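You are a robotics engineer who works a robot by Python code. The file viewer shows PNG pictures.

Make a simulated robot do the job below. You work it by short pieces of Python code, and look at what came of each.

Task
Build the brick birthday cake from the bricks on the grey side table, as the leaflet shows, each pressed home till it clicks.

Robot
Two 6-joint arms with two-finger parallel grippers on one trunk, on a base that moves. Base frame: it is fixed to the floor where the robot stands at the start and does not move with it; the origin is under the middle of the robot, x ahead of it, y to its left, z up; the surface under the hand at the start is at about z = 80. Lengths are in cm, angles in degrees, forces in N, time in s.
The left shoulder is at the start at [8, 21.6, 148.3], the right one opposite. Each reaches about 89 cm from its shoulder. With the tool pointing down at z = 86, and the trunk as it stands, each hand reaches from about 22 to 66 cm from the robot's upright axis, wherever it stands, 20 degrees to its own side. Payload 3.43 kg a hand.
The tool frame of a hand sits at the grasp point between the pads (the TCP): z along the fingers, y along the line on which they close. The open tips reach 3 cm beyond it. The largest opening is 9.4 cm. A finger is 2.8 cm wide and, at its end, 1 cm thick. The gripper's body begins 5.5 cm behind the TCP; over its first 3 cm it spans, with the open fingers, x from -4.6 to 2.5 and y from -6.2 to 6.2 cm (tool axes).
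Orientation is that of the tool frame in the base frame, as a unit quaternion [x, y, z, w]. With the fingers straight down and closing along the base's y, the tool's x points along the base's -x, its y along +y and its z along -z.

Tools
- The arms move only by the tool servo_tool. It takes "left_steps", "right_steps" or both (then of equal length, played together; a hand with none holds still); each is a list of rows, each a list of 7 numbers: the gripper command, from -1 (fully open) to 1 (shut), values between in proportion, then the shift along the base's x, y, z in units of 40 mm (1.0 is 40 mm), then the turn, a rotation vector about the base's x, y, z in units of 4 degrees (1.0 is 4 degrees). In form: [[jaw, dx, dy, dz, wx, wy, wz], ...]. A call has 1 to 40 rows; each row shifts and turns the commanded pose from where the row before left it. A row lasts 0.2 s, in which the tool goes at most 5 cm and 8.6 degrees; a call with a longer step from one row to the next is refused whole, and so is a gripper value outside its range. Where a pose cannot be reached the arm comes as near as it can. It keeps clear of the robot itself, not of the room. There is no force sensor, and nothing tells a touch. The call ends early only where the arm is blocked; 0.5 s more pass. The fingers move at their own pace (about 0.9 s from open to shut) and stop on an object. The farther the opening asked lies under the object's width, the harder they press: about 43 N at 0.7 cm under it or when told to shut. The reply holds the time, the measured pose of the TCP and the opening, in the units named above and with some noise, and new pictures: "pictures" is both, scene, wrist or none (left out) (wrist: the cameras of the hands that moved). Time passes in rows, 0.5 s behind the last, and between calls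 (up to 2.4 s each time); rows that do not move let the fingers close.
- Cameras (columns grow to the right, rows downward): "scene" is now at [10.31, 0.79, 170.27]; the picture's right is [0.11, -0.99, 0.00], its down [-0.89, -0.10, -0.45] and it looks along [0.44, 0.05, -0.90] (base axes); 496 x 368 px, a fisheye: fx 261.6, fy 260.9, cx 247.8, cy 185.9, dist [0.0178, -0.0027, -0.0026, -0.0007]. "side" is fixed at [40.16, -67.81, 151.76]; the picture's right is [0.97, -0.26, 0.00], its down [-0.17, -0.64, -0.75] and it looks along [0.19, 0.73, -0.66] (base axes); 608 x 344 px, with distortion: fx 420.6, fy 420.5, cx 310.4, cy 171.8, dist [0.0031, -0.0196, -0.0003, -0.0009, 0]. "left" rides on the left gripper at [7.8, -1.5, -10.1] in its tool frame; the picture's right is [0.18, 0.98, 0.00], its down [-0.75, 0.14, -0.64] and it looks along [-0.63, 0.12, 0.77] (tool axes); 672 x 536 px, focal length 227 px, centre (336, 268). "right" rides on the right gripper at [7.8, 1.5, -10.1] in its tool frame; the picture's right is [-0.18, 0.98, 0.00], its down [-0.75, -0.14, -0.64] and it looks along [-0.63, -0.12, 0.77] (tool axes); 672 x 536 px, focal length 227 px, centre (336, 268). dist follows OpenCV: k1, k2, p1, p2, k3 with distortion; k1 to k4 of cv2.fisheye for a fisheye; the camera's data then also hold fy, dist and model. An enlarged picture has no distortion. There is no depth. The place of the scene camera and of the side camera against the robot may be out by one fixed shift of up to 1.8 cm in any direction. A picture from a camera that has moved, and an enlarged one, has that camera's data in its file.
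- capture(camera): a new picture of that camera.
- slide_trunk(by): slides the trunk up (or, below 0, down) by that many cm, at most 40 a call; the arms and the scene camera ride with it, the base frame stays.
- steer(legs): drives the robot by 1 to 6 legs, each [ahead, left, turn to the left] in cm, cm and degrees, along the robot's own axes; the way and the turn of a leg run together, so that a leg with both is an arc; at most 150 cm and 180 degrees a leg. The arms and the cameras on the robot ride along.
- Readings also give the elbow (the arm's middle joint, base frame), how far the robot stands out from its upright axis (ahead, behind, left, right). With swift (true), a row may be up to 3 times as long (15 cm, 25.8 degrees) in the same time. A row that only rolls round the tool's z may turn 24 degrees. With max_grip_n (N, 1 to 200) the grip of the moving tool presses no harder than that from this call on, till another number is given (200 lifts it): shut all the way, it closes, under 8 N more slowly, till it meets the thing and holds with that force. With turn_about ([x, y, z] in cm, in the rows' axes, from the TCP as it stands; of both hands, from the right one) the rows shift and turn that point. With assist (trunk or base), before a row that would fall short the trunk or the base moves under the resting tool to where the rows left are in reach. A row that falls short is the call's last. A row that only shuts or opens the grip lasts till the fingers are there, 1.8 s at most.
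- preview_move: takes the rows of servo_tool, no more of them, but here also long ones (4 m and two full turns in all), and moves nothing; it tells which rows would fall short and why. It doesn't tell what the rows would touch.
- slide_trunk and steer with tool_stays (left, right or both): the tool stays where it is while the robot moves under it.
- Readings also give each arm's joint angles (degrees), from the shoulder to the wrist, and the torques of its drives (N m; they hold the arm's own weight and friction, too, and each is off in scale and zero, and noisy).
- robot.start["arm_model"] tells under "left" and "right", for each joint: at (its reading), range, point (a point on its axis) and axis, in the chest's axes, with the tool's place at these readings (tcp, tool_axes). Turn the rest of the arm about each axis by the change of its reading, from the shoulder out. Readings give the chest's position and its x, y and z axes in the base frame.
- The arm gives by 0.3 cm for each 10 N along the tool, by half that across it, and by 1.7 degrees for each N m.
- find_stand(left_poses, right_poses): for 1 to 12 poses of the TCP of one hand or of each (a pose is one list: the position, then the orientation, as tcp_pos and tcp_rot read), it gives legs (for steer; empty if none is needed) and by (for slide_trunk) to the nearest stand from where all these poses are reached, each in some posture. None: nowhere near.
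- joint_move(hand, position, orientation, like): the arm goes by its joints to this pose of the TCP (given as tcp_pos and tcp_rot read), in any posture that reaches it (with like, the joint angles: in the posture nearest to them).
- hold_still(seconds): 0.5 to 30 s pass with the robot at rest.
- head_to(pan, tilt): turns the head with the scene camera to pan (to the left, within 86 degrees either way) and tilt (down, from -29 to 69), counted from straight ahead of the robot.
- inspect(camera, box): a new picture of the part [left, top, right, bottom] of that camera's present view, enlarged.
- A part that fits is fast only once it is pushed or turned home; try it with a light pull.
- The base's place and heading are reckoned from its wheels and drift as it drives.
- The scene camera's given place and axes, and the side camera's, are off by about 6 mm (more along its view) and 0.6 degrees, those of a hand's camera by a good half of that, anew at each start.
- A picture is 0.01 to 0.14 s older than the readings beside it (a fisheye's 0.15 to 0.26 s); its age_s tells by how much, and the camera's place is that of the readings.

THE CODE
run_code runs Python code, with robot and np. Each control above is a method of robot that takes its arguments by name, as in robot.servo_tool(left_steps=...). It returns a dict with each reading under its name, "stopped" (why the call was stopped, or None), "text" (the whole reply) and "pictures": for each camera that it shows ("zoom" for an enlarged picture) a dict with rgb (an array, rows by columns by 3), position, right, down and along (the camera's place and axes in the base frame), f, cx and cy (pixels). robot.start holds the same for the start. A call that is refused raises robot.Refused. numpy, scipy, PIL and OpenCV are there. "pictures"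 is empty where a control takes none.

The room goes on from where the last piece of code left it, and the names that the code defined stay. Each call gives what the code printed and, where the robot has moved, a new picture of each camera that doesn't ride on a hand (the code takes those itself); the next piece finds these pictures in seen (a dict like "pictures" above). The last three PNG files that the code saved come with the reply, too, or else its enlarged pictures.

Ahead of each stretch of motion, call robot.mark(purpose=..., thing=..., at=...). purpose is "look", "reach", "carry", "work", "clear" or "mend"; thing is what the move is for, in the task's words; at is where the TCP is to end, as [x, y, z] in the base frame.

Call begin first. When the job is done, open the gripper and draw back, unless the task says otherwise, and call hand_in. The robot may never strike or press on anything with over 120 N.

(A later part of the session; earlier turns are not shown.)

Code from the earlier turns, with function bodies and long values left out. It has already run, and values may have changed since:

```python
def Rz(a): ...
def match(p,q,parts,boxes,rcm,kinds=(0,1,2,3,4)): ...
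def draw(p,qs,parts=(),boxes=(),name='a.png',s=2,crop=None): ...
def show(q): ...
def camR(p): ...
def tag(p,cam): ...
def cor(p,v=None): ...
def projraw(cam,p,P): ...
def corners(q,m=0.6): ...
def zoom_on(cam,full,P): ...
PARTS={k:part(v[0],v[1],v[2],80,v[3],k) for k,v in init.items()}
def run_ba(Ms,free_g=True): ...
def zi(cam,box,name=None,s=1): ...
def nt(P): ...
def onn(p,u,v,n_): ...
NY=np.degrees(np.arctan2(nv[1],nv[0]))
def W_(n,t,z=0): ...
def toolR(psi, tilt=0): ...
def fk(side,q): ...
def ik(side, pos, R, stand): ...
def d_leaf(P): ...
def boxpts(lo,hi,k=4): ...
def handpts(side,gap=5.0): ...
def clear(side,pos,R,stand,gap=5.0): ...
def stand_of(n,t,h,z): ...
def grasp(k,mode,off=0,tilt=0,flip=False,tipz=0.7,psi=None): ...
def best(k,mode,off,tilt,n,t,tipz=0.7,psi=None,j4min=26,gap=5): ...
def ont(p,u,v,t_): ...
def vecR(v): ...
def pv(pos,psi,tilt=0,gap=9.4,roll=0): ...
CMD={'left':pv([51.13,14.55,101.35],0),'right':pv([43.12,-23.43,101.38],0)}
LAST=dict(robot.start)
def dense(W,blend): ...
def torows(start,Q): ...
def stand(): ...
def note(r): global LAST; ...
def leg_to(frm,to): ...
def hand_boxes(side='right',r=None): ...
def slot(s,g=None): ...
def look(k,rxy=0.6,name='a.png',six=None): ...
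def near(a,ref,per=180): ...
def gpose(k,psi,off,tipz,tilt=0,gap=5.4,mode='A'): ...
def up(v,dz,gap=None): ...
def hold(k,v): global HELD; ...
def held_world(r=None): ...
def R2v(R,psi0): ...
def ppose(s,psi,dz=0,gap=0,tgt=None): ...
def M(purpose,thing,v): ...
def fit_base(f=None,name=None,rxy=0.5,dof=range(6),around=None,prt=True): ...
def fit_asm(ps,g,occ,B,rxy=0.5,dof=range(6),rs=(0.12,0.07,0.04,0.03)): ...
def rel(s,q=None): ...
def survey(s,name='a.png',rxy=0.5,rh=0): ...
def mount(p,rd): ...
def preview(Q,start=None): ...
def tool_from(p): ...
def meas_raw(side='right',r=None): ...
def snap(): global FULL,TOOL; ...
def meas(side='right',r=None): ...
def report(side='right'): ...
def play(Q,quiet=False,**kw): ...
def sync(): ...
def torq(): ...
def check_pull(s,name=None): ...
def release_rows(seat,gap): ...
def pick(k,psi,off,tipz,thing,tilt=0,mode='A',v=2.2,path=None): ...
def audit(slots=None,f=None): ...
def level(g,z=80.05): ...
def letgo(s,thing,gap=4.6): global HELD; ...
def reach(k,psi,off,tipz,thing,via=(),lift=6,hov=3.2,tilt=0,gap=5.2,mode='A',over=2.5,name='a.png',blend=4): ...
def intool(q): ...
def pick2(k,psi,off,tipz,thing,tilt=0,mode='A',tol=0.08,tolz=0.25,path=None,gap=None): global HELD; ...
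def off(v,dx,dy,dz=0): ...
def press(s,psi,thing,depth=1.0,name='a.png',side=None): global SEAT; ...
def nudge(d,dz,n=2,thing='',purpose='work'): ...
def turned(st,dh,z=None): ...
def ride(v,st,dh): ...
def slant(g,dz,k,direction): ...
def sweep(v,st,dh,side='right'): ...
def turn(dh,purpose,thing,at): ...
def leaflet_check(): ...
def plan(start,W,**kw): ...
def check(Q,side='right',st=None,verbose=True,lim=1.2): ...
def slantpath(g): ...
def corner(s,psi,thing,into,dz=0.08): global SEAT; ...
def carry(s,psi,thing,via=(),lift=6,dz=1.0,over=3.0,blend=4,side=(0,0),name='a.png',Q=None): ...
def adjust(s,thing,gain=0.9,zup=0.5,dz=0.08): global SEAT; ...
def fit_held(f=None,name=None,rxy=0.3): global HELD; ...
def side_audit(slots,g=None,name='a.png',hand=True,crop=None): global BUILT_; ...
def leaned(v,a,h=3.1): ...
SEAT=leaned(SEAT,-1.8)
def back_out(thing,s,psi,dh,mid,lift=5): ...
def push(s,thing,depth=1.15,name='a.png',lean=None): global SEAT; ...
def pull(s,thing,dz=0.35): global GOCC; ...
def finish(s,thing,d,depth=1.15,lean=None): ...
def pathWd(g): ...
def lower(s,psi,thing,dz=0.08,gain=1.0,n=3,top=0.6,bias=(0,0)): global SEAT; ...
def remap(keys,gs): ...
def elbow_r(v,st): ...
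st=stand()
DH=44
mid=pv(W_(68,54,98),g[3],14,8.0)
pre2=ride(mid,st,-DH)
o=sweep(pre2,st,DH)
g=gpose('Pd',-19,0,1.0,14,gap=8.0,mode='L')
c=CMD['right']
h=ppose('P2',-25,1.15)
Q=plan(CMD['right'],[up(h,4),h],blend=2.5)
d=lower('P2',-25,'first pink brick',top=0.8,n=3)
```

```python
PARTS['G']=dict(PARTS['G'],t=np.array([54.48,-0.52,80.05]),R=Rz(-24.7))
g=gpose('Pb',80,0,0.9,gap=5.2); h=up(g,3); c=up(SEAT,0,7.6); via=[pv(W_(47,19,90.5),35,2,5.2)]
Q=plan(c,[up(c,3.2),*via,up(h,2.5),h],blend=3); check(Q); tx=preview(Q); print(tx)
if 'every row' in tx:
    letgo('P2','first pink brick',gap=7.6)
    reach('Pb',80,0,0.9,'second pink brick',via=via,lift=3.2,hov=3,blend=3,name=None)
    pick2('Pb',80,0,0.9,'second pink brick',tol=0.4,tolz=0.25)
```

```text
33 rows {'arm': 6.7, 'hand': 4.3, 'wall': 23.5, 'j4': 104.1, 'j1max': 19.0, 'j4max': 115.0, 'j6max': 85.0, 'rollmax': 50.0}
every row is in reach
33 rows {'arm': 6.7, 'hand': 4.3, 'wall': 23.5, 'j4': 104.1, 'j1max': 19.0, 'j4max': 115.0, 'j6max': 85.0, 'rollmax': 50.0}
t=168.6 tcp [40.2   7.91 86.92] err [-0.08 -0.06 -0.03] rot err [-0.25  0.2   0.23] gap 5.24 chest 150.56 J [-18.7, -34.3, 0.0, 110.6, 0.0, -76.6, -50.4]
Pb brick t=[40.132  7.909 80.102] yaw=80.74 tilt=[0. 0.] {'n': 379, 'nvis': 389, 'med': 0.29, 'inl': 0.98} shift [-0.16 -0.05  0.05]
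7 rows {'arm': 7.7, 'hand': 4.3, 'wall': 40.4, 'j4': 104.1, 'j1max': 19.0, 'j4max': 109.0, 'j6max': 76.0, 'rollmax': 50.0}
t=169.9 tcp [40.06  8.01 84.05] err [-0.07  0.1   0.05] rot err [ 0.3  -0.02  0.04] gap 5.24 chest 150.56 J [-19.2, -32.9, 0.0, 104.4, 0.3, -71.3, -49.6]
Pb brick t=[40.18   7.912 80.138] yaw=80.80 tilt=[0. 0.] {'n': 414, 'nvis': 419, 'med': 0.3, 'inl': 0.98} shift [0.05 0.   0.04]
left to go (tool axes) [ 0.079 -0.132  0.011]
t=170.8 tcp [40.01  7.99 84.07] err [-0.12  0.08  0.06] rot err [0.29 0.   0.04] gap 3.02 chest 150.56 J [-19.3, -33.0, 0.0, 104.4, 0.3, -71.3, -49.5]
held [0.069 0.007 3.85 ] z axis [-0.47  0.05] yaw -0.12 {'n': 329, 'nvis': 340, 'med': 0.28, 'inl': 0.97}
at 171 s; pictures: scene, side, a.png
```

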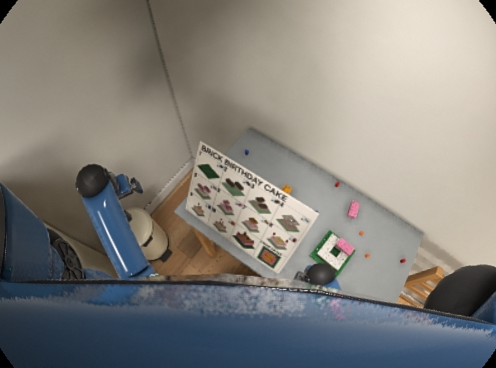

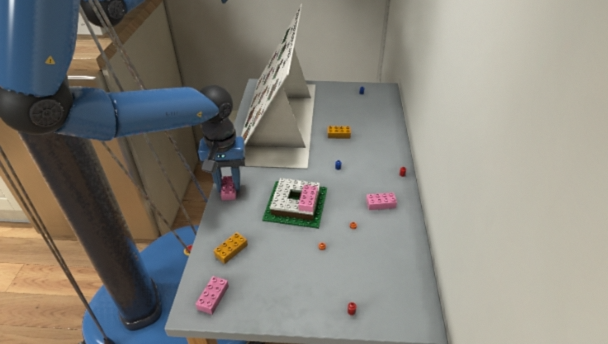

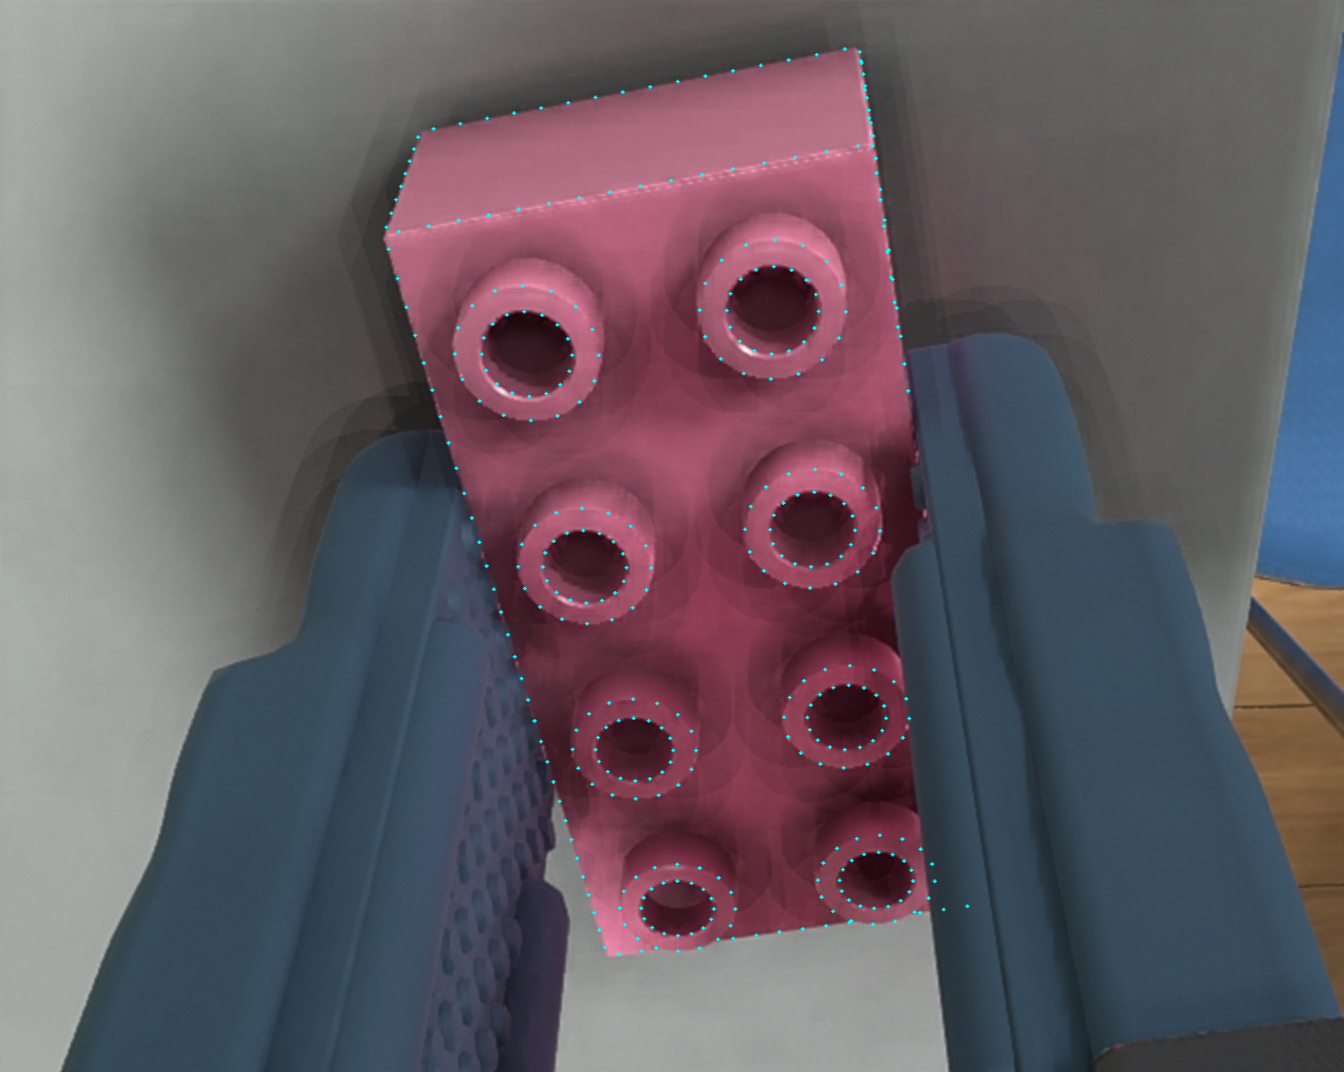

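```python
d=carry('P1',65,'second pink brick',lift=6,over=2,dz=0.95,name=None)
d=lower('P1',65,'second pink brick',top=0.7,n=3,gain=0.85); finish('P1','second pink brick',d,lean=0);
```

```text
15 rows {'arm': 6.6, 'hand': 4.6, 'wall': 27.3, 'j4': 104.0, 'j1max': 19.0, 'j4max': 116.0, 'j6max': 87.0, 'rollmax': 63.0}
t=172.9 tcp [52.21  2.38 88.  ] err [-0.05  0.08 -0.05] rot err [ 0.36 -0.14 -0.09] gap 3.02 chest 150.56 J [10.7, -19.7, 0.0, 104.3, 0.9, -84.2, -63.9]
held [0.077 0.011 3.841] z axis [-0.55 -0.01] yaw -0.12 {'n': 334, 'nvis': 340, 'med': 0.29, 'inl': 0.94}
G base t=[54.532 -0.402 80.095] yaw=-24.73 tilt=[-0.1   0.09] {'n': 2645, 'med': 0.36, 'inl': 0.95} shift [0.05 0.12 0.04]
rel to P1 dx,dy,dz [-0.079 -0.069  0.877] yaw -0.05 lean [ 0.22 -0.35]
t=174.1 tcp [52.24  2.27 87.52] err [-0.05 -0.16  0.32] rot err [-0.31 -0.    0.  ] gap 3.02 chest 150.39 J [10.1, -19.3, 0.0, 102.9, 0.3, -83.4, -63.3]
torques [-0.44  1.57  0.1   5.52  0.07 -0.09  0.04]
held [0.075 0.009 3.842] z axis [-0.54  0.02] yaw -0.08 {'n': 333, 'nvis': 340, 'med': 0.31, 'inl': 0.95}
G base t=[54.488 -0.581 80.15 ] yaw=-24.78 tilt=[-0.17  0.22] {'n': 2658, 'med': 0.36, 'inl': 0.93} shift [-0.04 -0.18  0.05]
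rel to P1 dx,dy,dz [-0.008 -0.019  0.349] yaw 0.01 lean [-0.02  0.13]
t=175.2 tcp [52.3   2.33 87.15] err [ 0.01 -0.1   1.17] rot err [-0.25 -0.01 -0.02] gap 3.02 chest 150.57 J [10.1, -18.8, 0.0, 101.8, 0.3, -82.8, -63.3]
torques [ 0.   -2.18  0.41 -0.43  0.37  1.14 -0.06]
G base t=[54.537 -0.511 80.102] yaw=-24.83 tilt=[-0.17  0.09] {'n': 2665, 'med': 0.36, 'inl': 0.94} shift [ 0.05  0.07 -0.05]
held [0.078 0.014 3.839] z axis [-0.61 -0.08] yaw -0.09 {'n': 333, 'nvis': 340, 'med': 0.31, 'inl': 0.94}
rel to P1 dx,dy,dz [-0.009 -0.02   0.021] yaw 0.04 lean [0.04 0.27]
side G base t=[54.326 -0.764 80.102] yaw=-25.19 tilt=[-0.11  0.02] {'n': 2080, 'med': 0.33, 'inl': 0.95}
P1 dz -0.009 lean [-0.23  0.45] {'n': 175, 'nvis': 190, 'med': 0.36, 'inl': 0.96}
t=176.3 tcp [52.32  2.38 87.45] err [ 0.03 -0.04 -0.03] rot err [-0.08  0.23 -0.04] gap 3.02 chest 150.33 J [10.1, -19.1, 0.0, 102.9, 0.4, -83.6, -63.3]
torques [-0.06  3.36  0.23  7.11 -0.03  0.13 -0.04]
held [0.078 0.012 3.837] z axis [-0.6  -0.08] yaw -0.07 {'n': 327, 'nvis': 340, 'med': 0.3, 'inl': 0.95}
G base t=[54.525 -0.437 80.383] yaw=-24.87 tilt=[ 0.07 -0.03] {'n': 2637, 'med': 0.36, 'inl': 0.93} shift [ 0.02  0.02 -0.03]
rel to P1 dx,dy,dz [-0.008 -0.02   0.026] yaw 0.03 lean [0.07 0.21]
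at 176 s; pictures: scene, side, a.png
```

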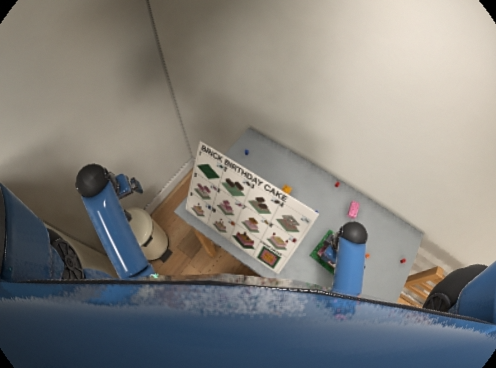

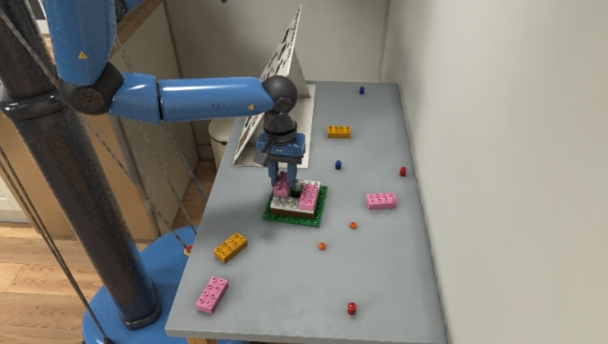

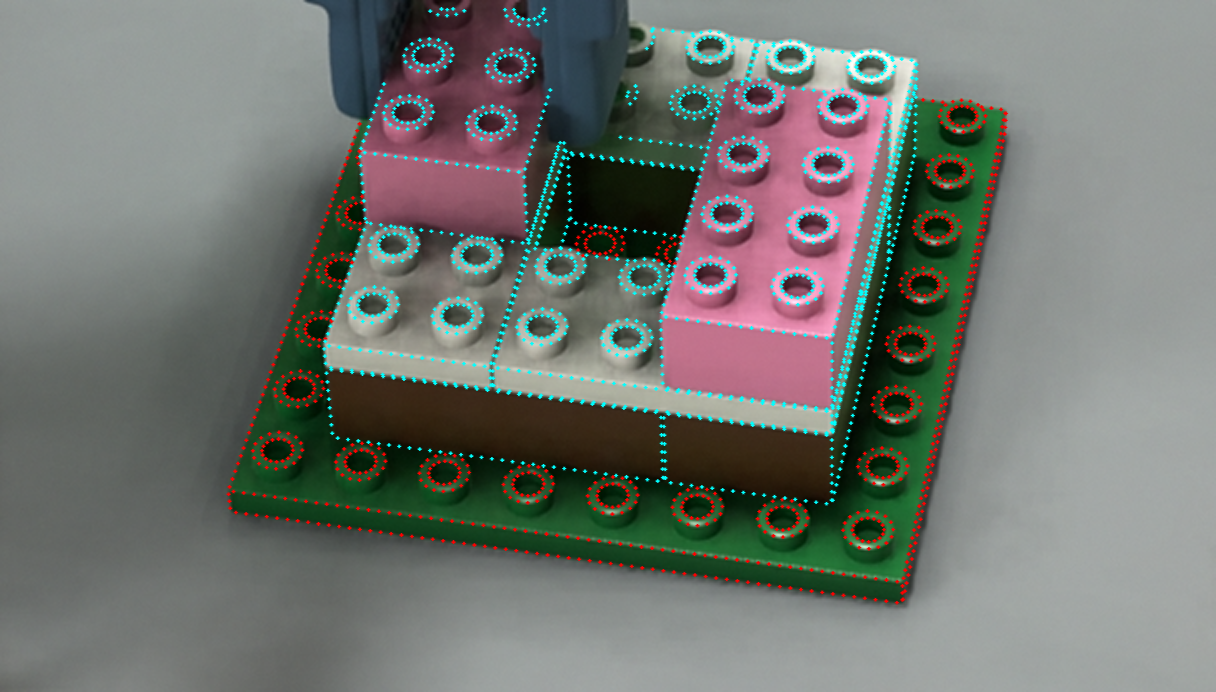

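```python
PARTS['G']=dict(PARTS['G'],t=np.array([54.52,-0.5,80.05]),R=Rz(-24.82))
letgo('P1','second pink brick',gap=4.8)
reach('Pc',-9,-1.6,0.95,'third pink brick',via=[pv(W_(61,16,90.5),25,0,5.2)],lift=3.5,hov=3,blend=3,over=1.5,name=None)
pick2('Pc',-9,-1.6,0.95,'third pink brick')
d=carry('P4',-25,'third pink brick',lift=6,dz=1.5,over=2.2,side=(0.4,0.45),name='a.png')
```

```text
25 rows {'arm': 6.9, 'hand': 5.4, 'wall': 6.1, 'j4': 67.1, 'j1max': 21.0, 'j4max': 108.0, 'j6max': 91.0, 'rollmax': 63.0}
t=180.2 tcp [72.07 -5.35 87.12] err [ 0.04 -0.3   0.12] rot err [ 0.2  -0.02 -0.03] gap 5.22 chest 150.34 J [21.0, 13.8, 0.0, 67.2, 0.2, -81.0, -0.7]
Pc brick t=[73.583 -5.444 80.097] yaw=-8.45 tilt=[0. 0.] {'n': 375, 'nvis': 386, 'med': 0.32, 'inl': 0.98} shift [-0.04 -0.17  0.05]
7 rows {'arm': 11.1, 'hand': 15.4, 'wall': 6.0, 'j4': 58.8, 'j1max': 21.0, 'j4max': 66.0, 'j6max': 80.0, 'rollmax': 1.0}
t=181.4 tcp [72.08 -5.14 83.93] err [ 0.08  0.07 -0.11] rot err [0.31 0.   0.22] gap 5.22 chest 150.34 J [20.8, 15.9, 0.0, 58.3, 0.2, -74.2, -0.7]
Pc brick t=[73.56  -5.362 80.028] yaw=-8.46 tilt=[0. 0.] {'n': 346, 'nvis': 353, 'med': 0.33, 'inl': 0.96} shift [-0.02  0.08 -0.07]
left to go (tool axes) [ 0.107 -0.007 -0.043]
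t=182.4 tcp [72.04 -5.03 84.06] err [ 0.14  0.17 -0.03] rot err [ 0.24 -0.06  0.26] gap 3.02 chest 150.34 J [20.7, 15.5, 0.0, 58.9, 0.2, -74.4, -0.6]
held [-1.656 -0.015  3.95 ] z axis [-0.06  0.36] yaw 0.37 {'n': 277, 'nvis': 307, 'med': 0.28, 'inl': 0.92}
17 rows {'arm': 5.9, 'hand': 4.2, 'wall': 6.2, 'j4': 62.8, 'j1max': 21.0, 'j4max': 103.0, 'j6max': 92.0, 'rollmax': 27.0}
t=184.7 tcp [56.38  2.79 88.57] err [ 0.03  0.14 -0.13] rot err [-0.01 -0.02 -0.05] gap 3.02 chest 150.36 J [9.2, -13.4, 0.0, 100.2, 0.3, -86.6, 27.3]
held [-1.659 -0.     3.954] z axis [-0.12  0.06] yaw 0.24 {'n': 284, 'nvis': 310, 'med': 0.31, 'inl': 0.92}
G base t=[54.61  -0.545 80.206] yaw=-24.65 tilt=[-0.14  0.19] {'n': 2651, 'med': 0.4, 'inl': 0.92} shift [ 0.09 -0.05  0.16]
rel to P4 dx,dy,dz [0.297 0.588 1.212] yaw -0.09 lean [ 0.25 -0.42]
at 185 s; pictures: scene, side, a.png
```

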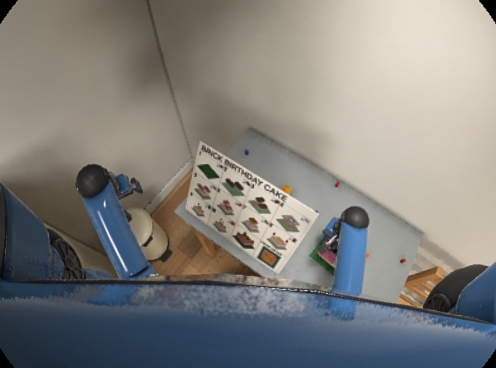

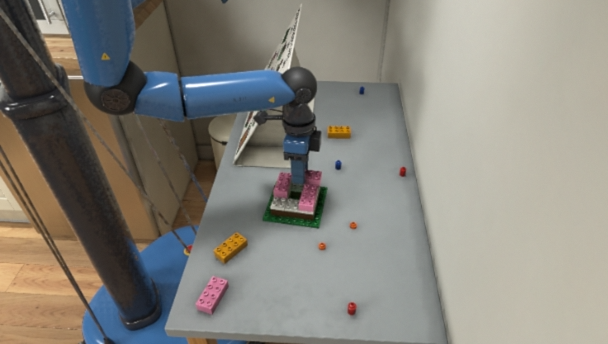

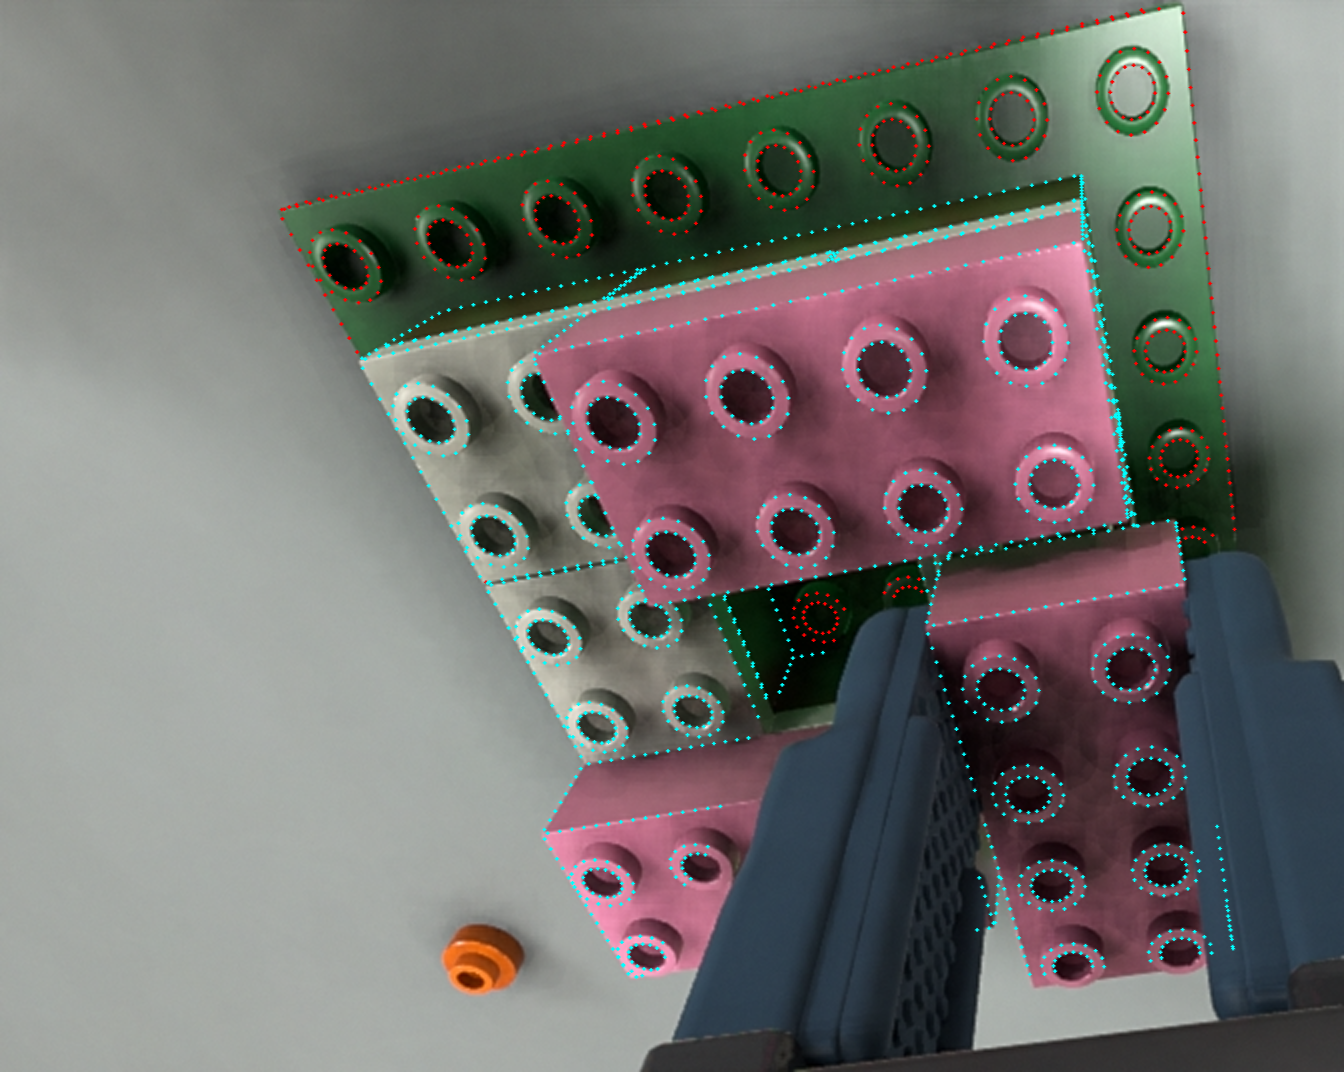

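```python
d=corner('P4',-25,'third pink brick',(-0.06,-0.09)); finish('P4','third pink brick',d,lean=-0.8);
```

```text
11 rows {'arm': 5.9, 'hand': 4.4, 'wall': 23.9, 'j4': 98.9, 'j1max': 10.0, 'j4max': 101.0, 'j6max': 87.0, 'rollmax': 27.0}
t=186.2 tcp [55.81  2.38 87.66] err [-0.01  0.    0.23] rot err [ 0.05 -0.14 -0.08] gap 3.02 chest 150.5 J [9.7, -14.0, 0.0, 99.0, -0.2, -84.7, 26.9]
torques [ 0.39  3.59  0.17  6.32  0.15  0.04 -0.05]
held [-1.649 -0.014  3.942] z axis [-0.18  0.34] yaw 0.32 {'n': 269, 'nvis': 296, 'med': 0.29, 'inl': 0.91}
G base t=[54.571 -0.575 80.16 ] yaw=-24.73 tilt=[-0.11  0.12] {'n': 2312, 'med': 0.34, 'inl': 0.93} shift [-0.04 -0.03 -0.05]
rel to P4 dx,dy,dz [-0.022 -0.     0.366] yaw -0.09 lean [-0.1   0.23]
t=187.3 tcp [55.78  2.41 87.28] err [-0.09  0.05  1.08] rot err [-0.39 -0.74 -0.2 ] gap 3.02 chest 150.42 J [9.7, -13.5, 0.0, 97.9, -0.3, -84.1, 27.0]
torques [-1.12  0.54  0.29  1.23  0.78  0.77 -0.02]
G base t=[54.52  -0.554 80.13 ] yaw=-24.79 tilt=[-0.04  0.18] {'n': 2370, 'med': 0.36, 'inl': 0.89} shift [-0.05  0.02 -0.03]
held [-1.659 -0.011  3.951] z axis [-0.18  0.18] yaw 0.33 {'n': 271, 'nvis': 299, 'med': 0.33, 'inl': 0.92}
rel to P4 dx,dy,dz [-0.008 -0.002  0.016] yaw -0.15 lean [-0.07  0.14]
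side G base t=[54.336 -0.832 80.13 ] yaw=-25.23 tilt=[-0.07  0.08] {'n': 2120, 'med': 0.33, 'inl': 0.96}
P4 dz 0.017 lean [-0.28  0.72] {'n': 94, 'nvis': 94, 'med': 0.25, 'inl': 0.99}
t=188.4 tcp [55.82  2.56 87.73] err [-0.05  0.2   0.03] rot err [ 0.11 -0.15  0.27] gap 3.02 chest 150.38 J [9.9, -13.5, 0.0, 99.1, 0.2, -85.8, 26.2]
torques [ 0.09  5.5   0.41  7.22 -0.07  0.02 -0.01]
held [-1.674 -0.011  3.965] z axis [-0.06  0.17] yaw 0.28 {'n': 265, 'nvis': 294, 'med': 0.33, 'inl': 0.92}
G base t=[54.512 -0.355 80.566] yaw=-24.34 tilt=[ 0.56 -0.29] {'n': 2327, 'med': 0.37, 'inl': 0.91} shift [-0.01  0.01 -0.01]
rel to P4 dx,dy,dz [0.006 0.001 0.008] yaw -0.08 lean [-0.19  0.09]
at 188 s; pictures: scene, side, a.png
```

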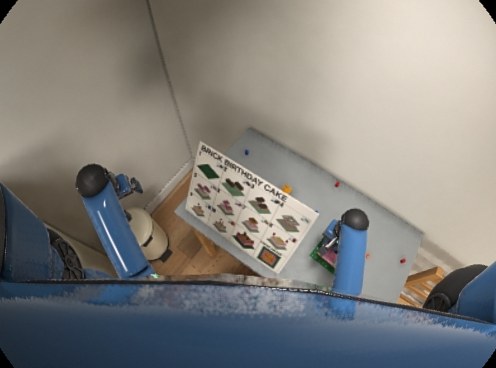

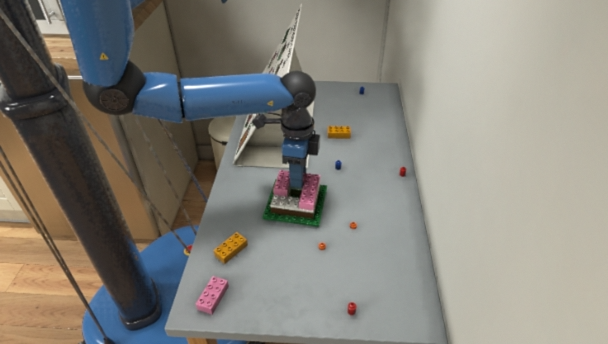

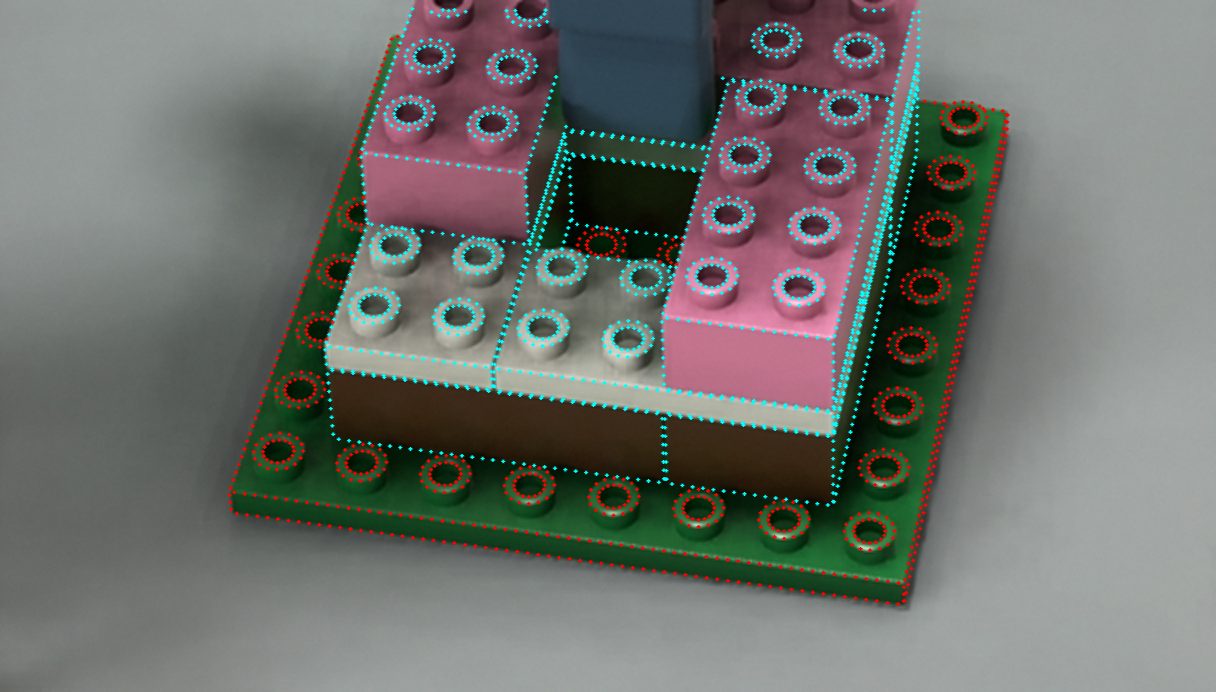

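```python
def ride2(v,s1,s2):
    w=v.copy(); w[:3]=np.array([s2[0],s2[1],0])+Rz(s2[2]-s1[2])@(v[:3]-np.array([s1[0],s1[1],0])); w[3]+=s2[2]-s1[2]; return w
def sweep2(v,s1,s2):
    K=[]
    for a in np.linspace(0,1,15):
        s=tuple(np.array(s1)*(1-a)+np.array(s2)*a); w=ride2(v,s1,s); K.append(clear('right',w[:3],vecR(w),s,max(w[6],3.2)))
    o={a:round(float(min(k[a] for k in K)),1) for a in('arm','hand','wall')}; print('sweep',o); return o
def drive(s2,purpose,thing,at):
    s1=stand(); M(purpose,thing,at); r=note(robot.steer(legs=[leg_to(s1,s2)])); s3=stand(); CMD['right']=ride2(CMD['right'],s1,s3); report(); print('stand',np.round(s3,2),nt(np.array([s3[0],s3[1],0])),round(s3[2]-NY,1),r['stopped'])
    if r['stopped'] or 'bump' in r['text']: print(r['text']); raise RuntimeError('base')
PARTS['G']=dict(PARTS['G'],t=np.array([54.52,-0.52,80.05]),R=Rz(-24.7))
st=stand(); sb=stand_of(0,8,18,st[3]); g=gpose('Pa',56,1.6,0.95,gap=5.2); pre=ride2(up(g,8),sb,st); print(nt(pre[:3]),pre[3]); o=sweep2(pre,st,sb); assert min(o.values())>2
c=up(SEAT,0,4.6); Q=plan(c,[up(c,3.2),pre],blend=2); check(Q); tx=preview(Q); print(tx)
if 'every row' in tx:
    letgo('P4','third pink brick',gap=4.6); c=CMD['right']
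    M('reach','fourth pink brick',g); play(plan(c,[up(c,3.2),pre],blend=2),quiet=True)
    drive(sb,'reach','fourth pink brick',g); look('Pa',rxy=1.0,name='a.png')
```

```text
[51.2 18.5 92. ] 68.24152211721605
sweep {'arm': 7.0, 'hand': 5.6, 'wall': 25.2}
29 rows {'arm': 6.1, 'hand': 4.4, 'wall': 23.7, 'j4': 100.8, 'j1max': 12.0, 'j4max': 110.0, 'j6max': 93.0, 'rollmax': 68.0}
every row is in reach
t=194.8 tcp [ 34.69 -18.69  92.1 ] err [ 0.06 -0.01  0.1 ] rot err [-0.09  0.07  0.05] gap 5.22 chest 150.53 J [11.6, -17.0, 0.0, 109.6, 0.1, -92.5, -67.9]
stand [  2.47   8.1   -0.46 150.53] [-0.2  8.5  0. ] 17.7 None
Pa brick t=[ 33.995 -20.299  80.141] yaw=55.85 tilt=[0. 0.] {'n': 417, 'nvis': 424, 'med': 0.33, 'inl': 0.94} shift [0.04 0.06 0.09]
at 195 s; pictures: scene, side, a.png
```

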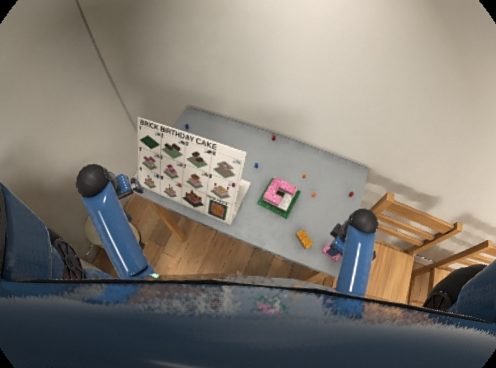

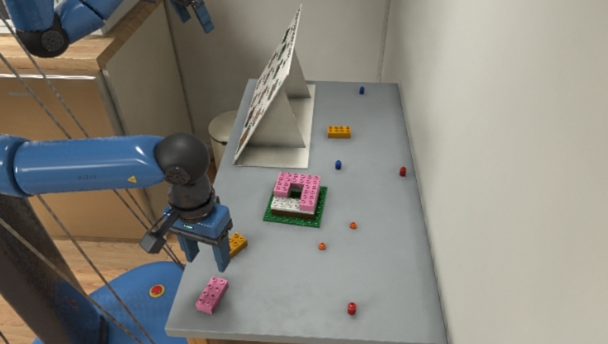

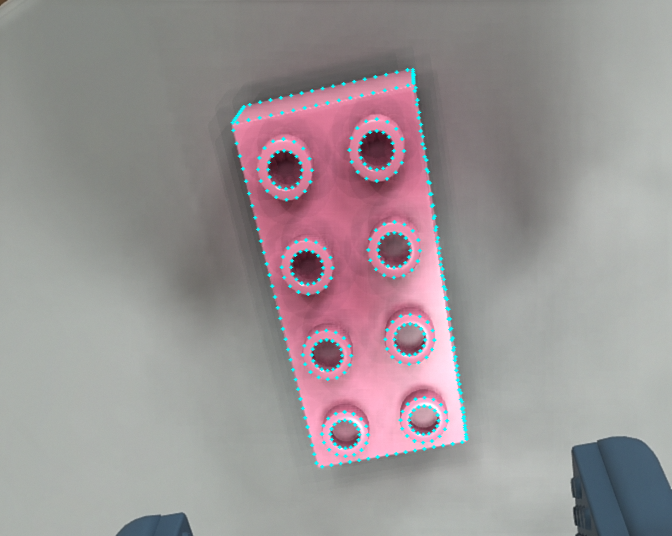

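```python
pick2('Pa',56,1.6,0.95,'fourth pink brick',path=lambda g: plan(CMD['right'],[g],v=2.4))
d=carry('P3',-25,'fourth pink brick',lift=6.5,dz=1.55,over=2.2,side=(-0.45,-0.55),name='a.png')
```

```text
11 rows {'arm': 32.7, 'hand': 30.8, 'wall': 36.8, 'j4': 92.6, 'j1max': 12.0, 'j4max': 108.0, 'j6max': 92.0, 'rollmax': 68.0}
t=196.8 tcp [ 35.   -19.08  83.95] err [ 0.11 -0.1  -0.14] rot err [-0.02 -0.07 -0.02] gap 5.22 chest 150.53 J [11.6, -14.0, 0.0, 92.4, 0.1, -78.3, -67.9]
Pa brick t=[ 34.183 -20.413  80.088] yaw=55.92 tilt=[0. 0.] {'n': 415, 'nvis': 423, 'med': 0.2, 'inl': 1.0} shift [ 0.19 -0.11 -0.05]
left to go (tool axes) [-0.032 -0.069 -0.084]
t=198.0 tcp [ 34.86 -19.02  84.08] err [-0.03 -0.05 -0.01] rot err [-0.02 -0.07 -0.09] gap 3.06 chest 150.53 J [11.6, -14.0, 0.0, 92.5, 0.1, -78.4, -67.9]
held [1.601 0.028 3.92 ] z axis [-0.28 -0.16] yaw 0.58 {'n': 338, 'nvis': 370, 'med': 0.26, 'inl': 0.98}
29 rows {'arm': 12.5, 'hand': 11.0, 'wall': 25.3, 'j4': 69.8, 'j1max': 14.0, 'j4max': 104.0, 'j6max': 91.0, 'rollmax': 67.0}
t=201.5 tcp [52.15 -4.12 88.75] err [-0.37 -0.39  0.02] rot err [-0.26 -0.17  0.  ] gap 3.05 chest 150.53 J [-13.9, 13.2, 0.0, 71.1, -0.7, -83.9, 37.7]
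held [1.586 0.025 3.926] z axis [-0.12 -0.23] yaw 0.47 {'n': 344, 'nvis': 371, 'med': 0.35, 'inl': 0.97}
G base t=[54.609 -0.534 80.098] yaw=-24.30 tilt=[-0.08  0.13] {'n': 2382, 'med': 0.36, 'inl': 0.91} shift [ 0.09 -0.01  0.05]
rel to P3 dx,dy,dz [-0.698 -1.092  1.512] yaw -0.28 lean [-0.3   0.02]
at 201 s; pictures: scene, side, a.png
```

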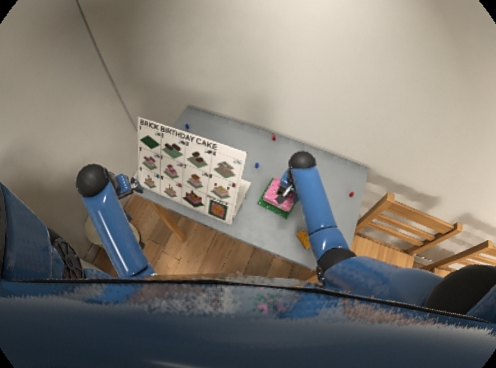

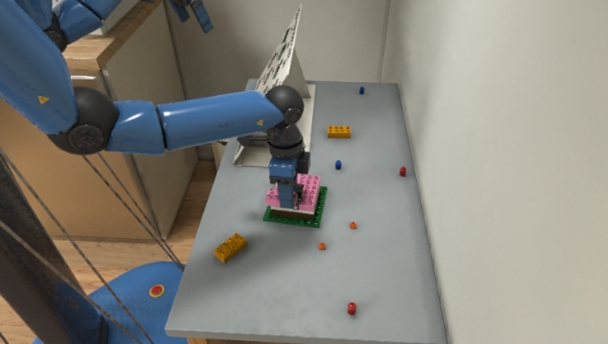

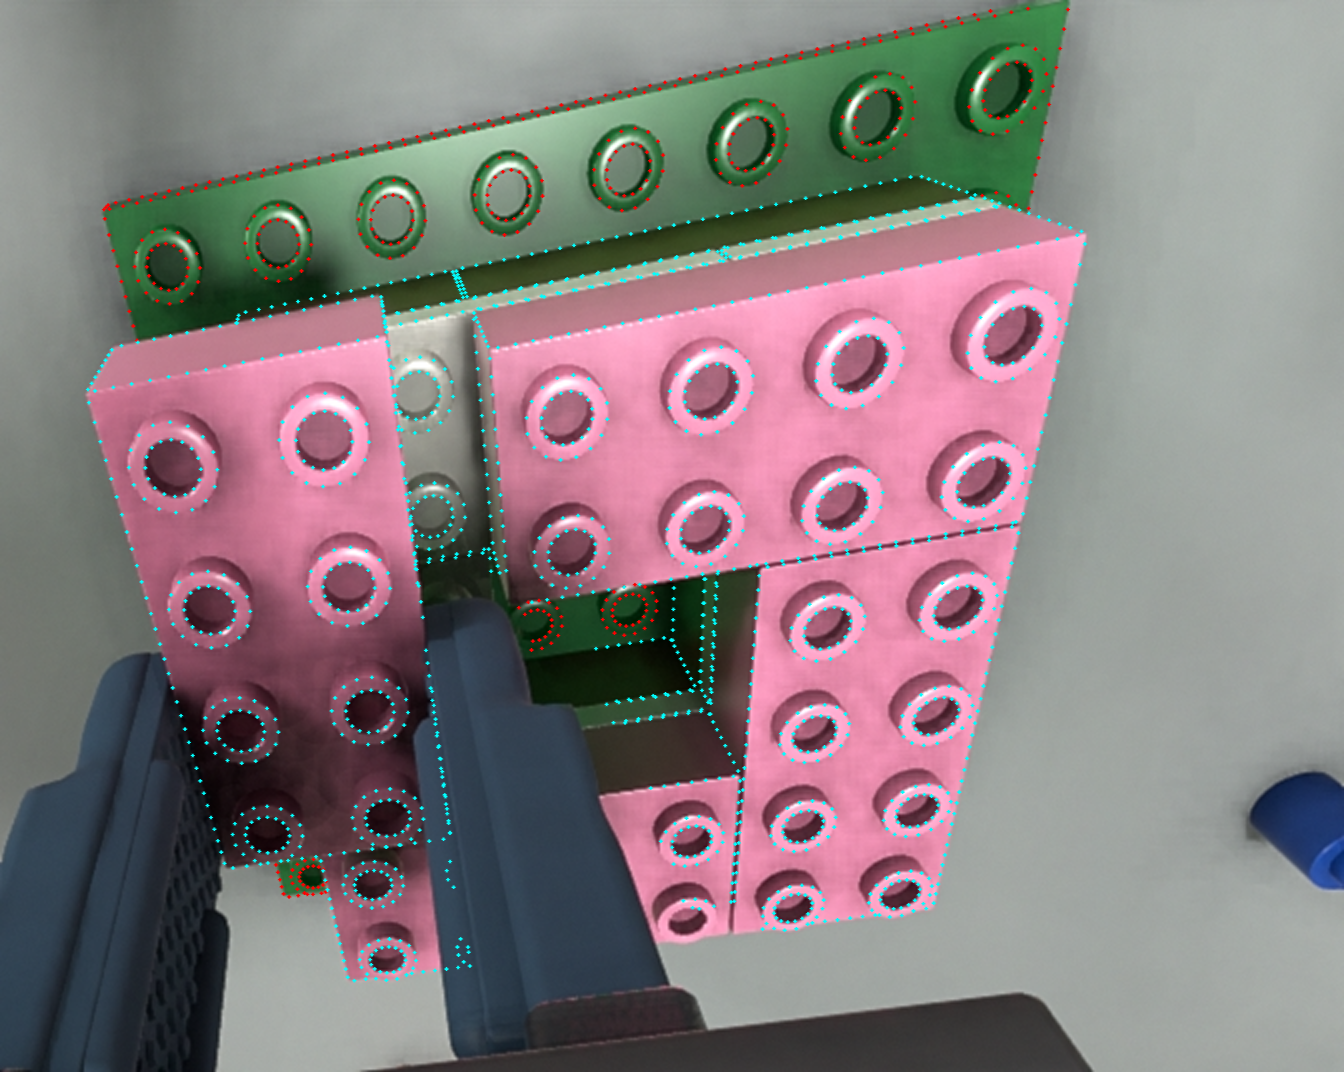

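```python
d=survey('P3',rxy=0.4,rh=0.1,name=None); report()
d=corner('P3',-25,'fourth pink brick',(0.08,0.08)); finish('P3','fourth pink brick',d,lean=0.6);
```

```text
held [1.586 0.024 3.926] z axis [-0.1  -0.21] yaw 0.47 {'n': 344, 'nvis': 371, 'med': 0.34, 'inl': 0.98}
G base t=[54.61  -0.533 80.096] yaw=-24.30 tilt=[-0.08  0.13] {'n': 2405, 'med': 0.37, 'inl': 0.92} shift [ 0.  0. -0.]
rel to P3 dx,dy,dz [-0.699 -1.093  1.515] yaw -0.29 lean [-0.32  0.04]
t=201.5 tcp [52.15 -4.12 88.75] err [-0.37 -0.39  0.02] rot err [-0.26 -0.17  0.  ] gap 3.05 chest 150.53 J [-13.9, 13.2, 0.0, 71.1, -0.7, -83.9, 37.7]
11 rows {'arm': 11.9, 'hand': 10.5, 'wall': 24.6, 'j4': 63.8, 'j1max': 14.0, 'j4max': 69.0, 'j6max': 83.0, 'rollmax': 38.0}
t=202.9 tcp [53.61 -3.33 87.41] err [0.3  0.07 0.1 ] rot err [0.09 0.38 0.17] gap 3.05 chest 150.42 J [-14.2, 17.1, 0.0, 63.3, -0.2, -80.5, 37.4]
torques [-1.14 13.22  0.13  5.23  0.31  0.24  0.07]
held [1.585 0.019 3.928] z axis [-0.09 -0.11] yaw 0.43 {'n': 338, 'nvis': 358, 'med': 0.3, 'inl': 0.97}
G base t=[54.906 -0.445 79.943] yaw=-24.11 tilt=[-0.03  0.19] {'n': 2149, 'med': 0.35, 'inl': 0.92} shift [ 0.3   0.09 -0.15]
rel to P3 dx,dy,dz [0.004 0.003 0.333] yaw 0.03 lean [0.36 0.09]
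t=203.9 tcp [53.61 -3.18 87.22] err [0.34 0.21 1.14] rot err [0.16 0.08 0.05] gap 3.05 chest 150.67 J [-14.3, 17.3, 0.0, 62.0, -0.5, -79.1, 37.7]
torques [-1.19  5.02  0.56  0.29  0.59  1.41  0.07]
G base t=[54.966 -0.298 80.085] yaw=-24.15 tilt=[-0.2   0.13] {'n': 2166, 'med': 0.36, 'inl': 0.91} shift [0.06 0.15 0.14]
held [1.594 0.015 3.912] z axis [-0.44 -0.12] yaw 0.33 {'n': 351, 'nvis': 374, 'med': 0.28, 'inl': 0.98}
rel to P3 dx,dy,dz [0.003 0.006 0.005] yaw 0.05 lean [-0.01  0.01]
side G base t=[54.624 -0.604 80.085] yaw=-24.45 tilt=[-0.07  0.17] {'n': 1546, 'med': 0.31, 'inl': 0.94}
P3 dz 0.007 lean [-0.11  0.47] {'n': 154, 'nvis': 162, 'med': 0.31, 'inl': 0.97}
t=205.0 tcp [53.29 -3.33 87.52] err [ 0.02  0.06 -0.06] rot err [-0.07  0.06 -0.01] gap 3.05 chest 150.54 J [-14.6, 16.2, 0.0, 64.5, -0.9, -80.2, 38.1]
torques [ 0.47 15.42  0.32  7.    0.06  0.12 -0.05]
held [1.595 0.016 3.91 ] z axis [-0.46 -0.11] yaw 0.31 {'n': 348, 'nvis': 373, 'med': 0.29, 'inl': 0.98}
G base t=[54.661 -0.476 80.373] yaw=-24.19 tilt=[-0.22  0.39] {'n': 2191, 'med': 0.36, 'inl': 0.92} shift [-0.   -0.01 -0.01]
rel to P3 dx,dy,dz [0.001 0.005 0.009] yaw 0.05 lean [ 0.02 -0.  ]
at 205 s; pictures: scene, side, a.png
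```

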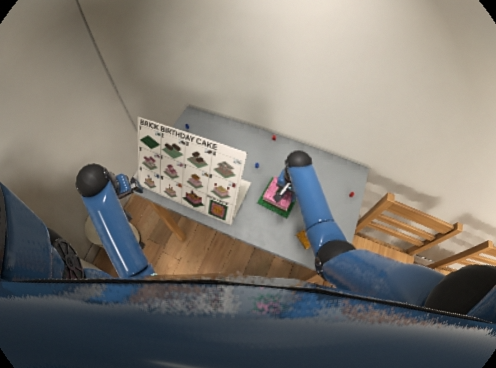

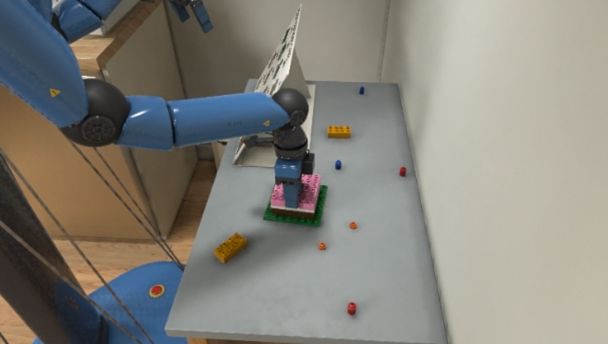

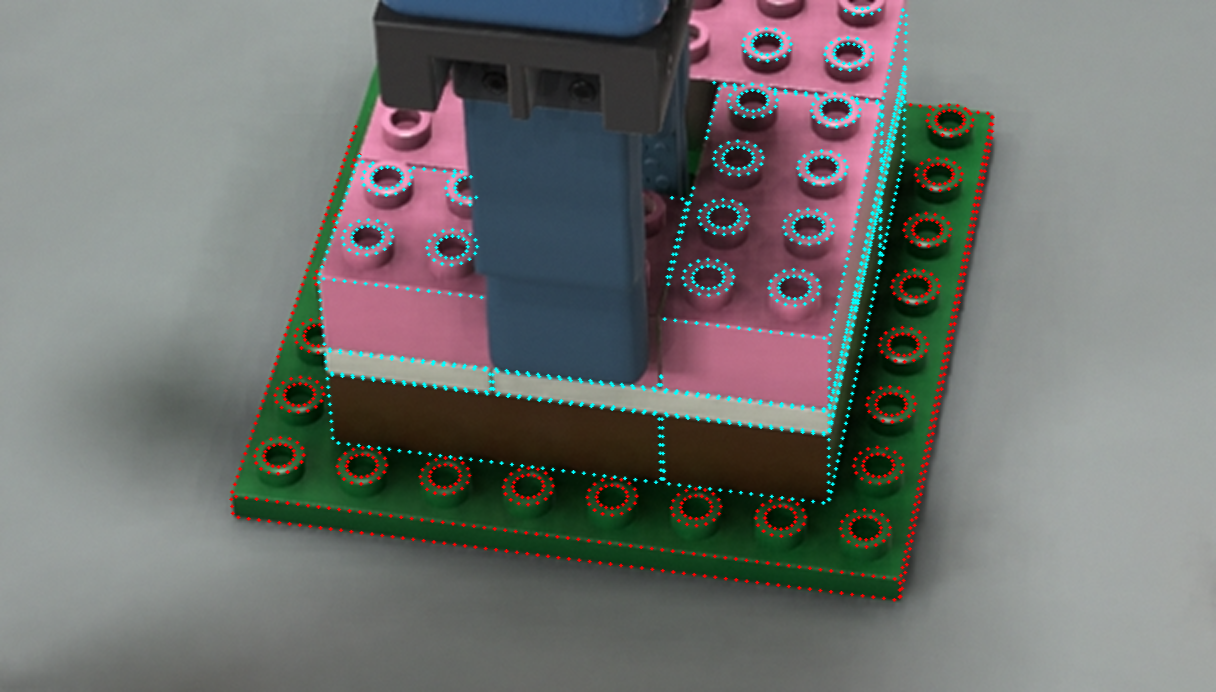

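```python
PARTS['G']=dict(PARTS['G'],t=np.array([54.8,-0.42,80.05]),R=Rz(-24.15))
letgo('P3','fourth pink brick',gap=4.6)
reach('Oa',35,0,0.9,'first orange brick',lift=3.5,hov=3,blend=2.5,over=3.5,name=None)
side_audit(['P1']);side_audit(['P2']);side_audit(['P3']);side_audit(['P4'],name='b.png')
pick2('Oa',35,0,0.9,'first orange brick',tol=0.4)
d=carry('O1',65,'first orange brick',lift=8,dz=1.0,over=2.2,name='a.png')
```

```text
21 rows {'arm': 11.9, 'hand': 10.5, 'wall': 24.7, 'j4': 67.7, 'j1max': 14.0, 'j4max': 100.0, 'j6max': 91.0, 'rollmax': 38.0}
t=208.6 tcp [38.69 -9.96 86.75] err [ 0.2   0.15 -0.2 ] rot err [ 0.01 -0.01  0.11] gap 5.21 chest 150.43 J [-8.1, -9.7, 0.0, 94.0, 0.0, -84.2, -27.5]
Oa brick t=[ 38.47  -10.161  79.978] yaw=34.87 tilt=[0. 0.] {'n': 417, 'nvis': 424, 'med': 0.32, 'inl': 0.98} shift [-0.02 -0.05 -0.07]
side G base t=[54.538 -0.596 80.05 ] yaw=-24.46 tilt=[-0.01  0.14] {'n': 2060, 'med': 0.36, 'inl': 0.96}
P1 dz 0.035 lean [-0.25 -0.12] {'n': 222, 'nvis': 222, 'med': 0.3, 'inl': 1.0}
side G base t=[54.537 -0.594 80.05 ] yaw=-24.48 tilt=[-0.01  0.13] {'n': 1875, 'med': 0.41, 'inl': 0.96}
P2 dz 0.016 lean [ 0.03 -0.25] {'n': 346, 'nvis': 346, 'med': 0.2, 'inl': 1.0}
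side G base t=[54.539 -0.59  80.05 ] yaw=-24.45 tilt=[-0.05  0.05] {'n': 1889, 'med': 0.38, 'inl': 0.96}
P3 dz 0.032 lean [-0.01 -0.16] {'n': 336, 'nvis': 340, 'med': 0.25, 'inl': 1.0}
side G base t=[54.535 -0.598 80.05 ] yaw=-24.46 tilt=[0.01 0.16] {'n': 2086, 'med': 0.36, 'inl': 0.97}
P4 dz 0.007 lean [-0.34  0.9 ] {'n': 183, 'nvis': 183, 'med': 0.22, 'inl': 1.0}
7 rows {'arm': 23.1, 'hand': 20.8, 'wall': 35.8, 'j4': 87.8, 'j1max': 8.0, 'j4max': 93.0, 'j6max': 83.0, 'rollmax': 27.0}
t=209.7 tcp [38.51 -9.98 84.06] err [0.04 0.18 0.18] rot err [-0.05 -0.02 -0.29] gap 5.21 chest 150.43 J [-8.0, -8.9, 0.0, 88.1, 0.0, -79.1, -27.1]
Oa brick t=[ 38.597 -10.062  80.082] yaw=34.83 tilt=[0. 0.] {'n': 419, 'nvis': 419, 'med': 0.33, 'inl': 0.98} shift [0.13 0.1  0.1 ]
left to go (tool axes) [-0.026 -0.119  0.077]
t=210.9 tcp [ 38.46 -10.03  84.05] err [-0.01  0.14  0.17] rot err [-0.01  0.02 -0.25] gap 3.05 chest 150.43 J [-8.0, -8.9, 0.0, 88.2, 0.0, -79.2, -27.1]
held [-0.019  0.012  4.042] z axis [-0.08 -0.23] yaw 0.27 {'n': 333, 'nvis': 370, 'med': 0.31, 'inl': 0.95}
19 rows {'arm': 8.5, 'hand': 7.1, 'wall': 25.7, 'j4': 68.9, 'j1max': 19.0, 'j4max': 101.0, 'j6max': 94.0, 'rollmax': 48.0}
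t=213.4 tcp [53.41  0.19 90.4 ] err [ 0.08 -0.03  0.19] rot err [-0.21 -0.2  -0.13] gap 3.05 chest 150.5 J [-18.5, 16.6, 0.0, 69.3, -0.2, -85.5, -48.0]
held [-0.032  0.009  4.054] z axis [-0.03 -0.18] yaw 0.25 {'n': 336, 'nvis': 371, 'med': 0.34, 'inl': 0.91}
G base t=[54.8   -0.358 80.015] yaw=-24.23 tilt=[-0.01  0.25] {'n': 2107, 'med': 0.34, 'inl': 0.92} shift [-0.    0.06 -0.04]
rel to O1 dx,dy,dz [ 0.145 -0.069  1.211] yaw -0.04 lean [-0.21 -0.16]
at 213 s; pictures: scene, side, b.png, a.png
```

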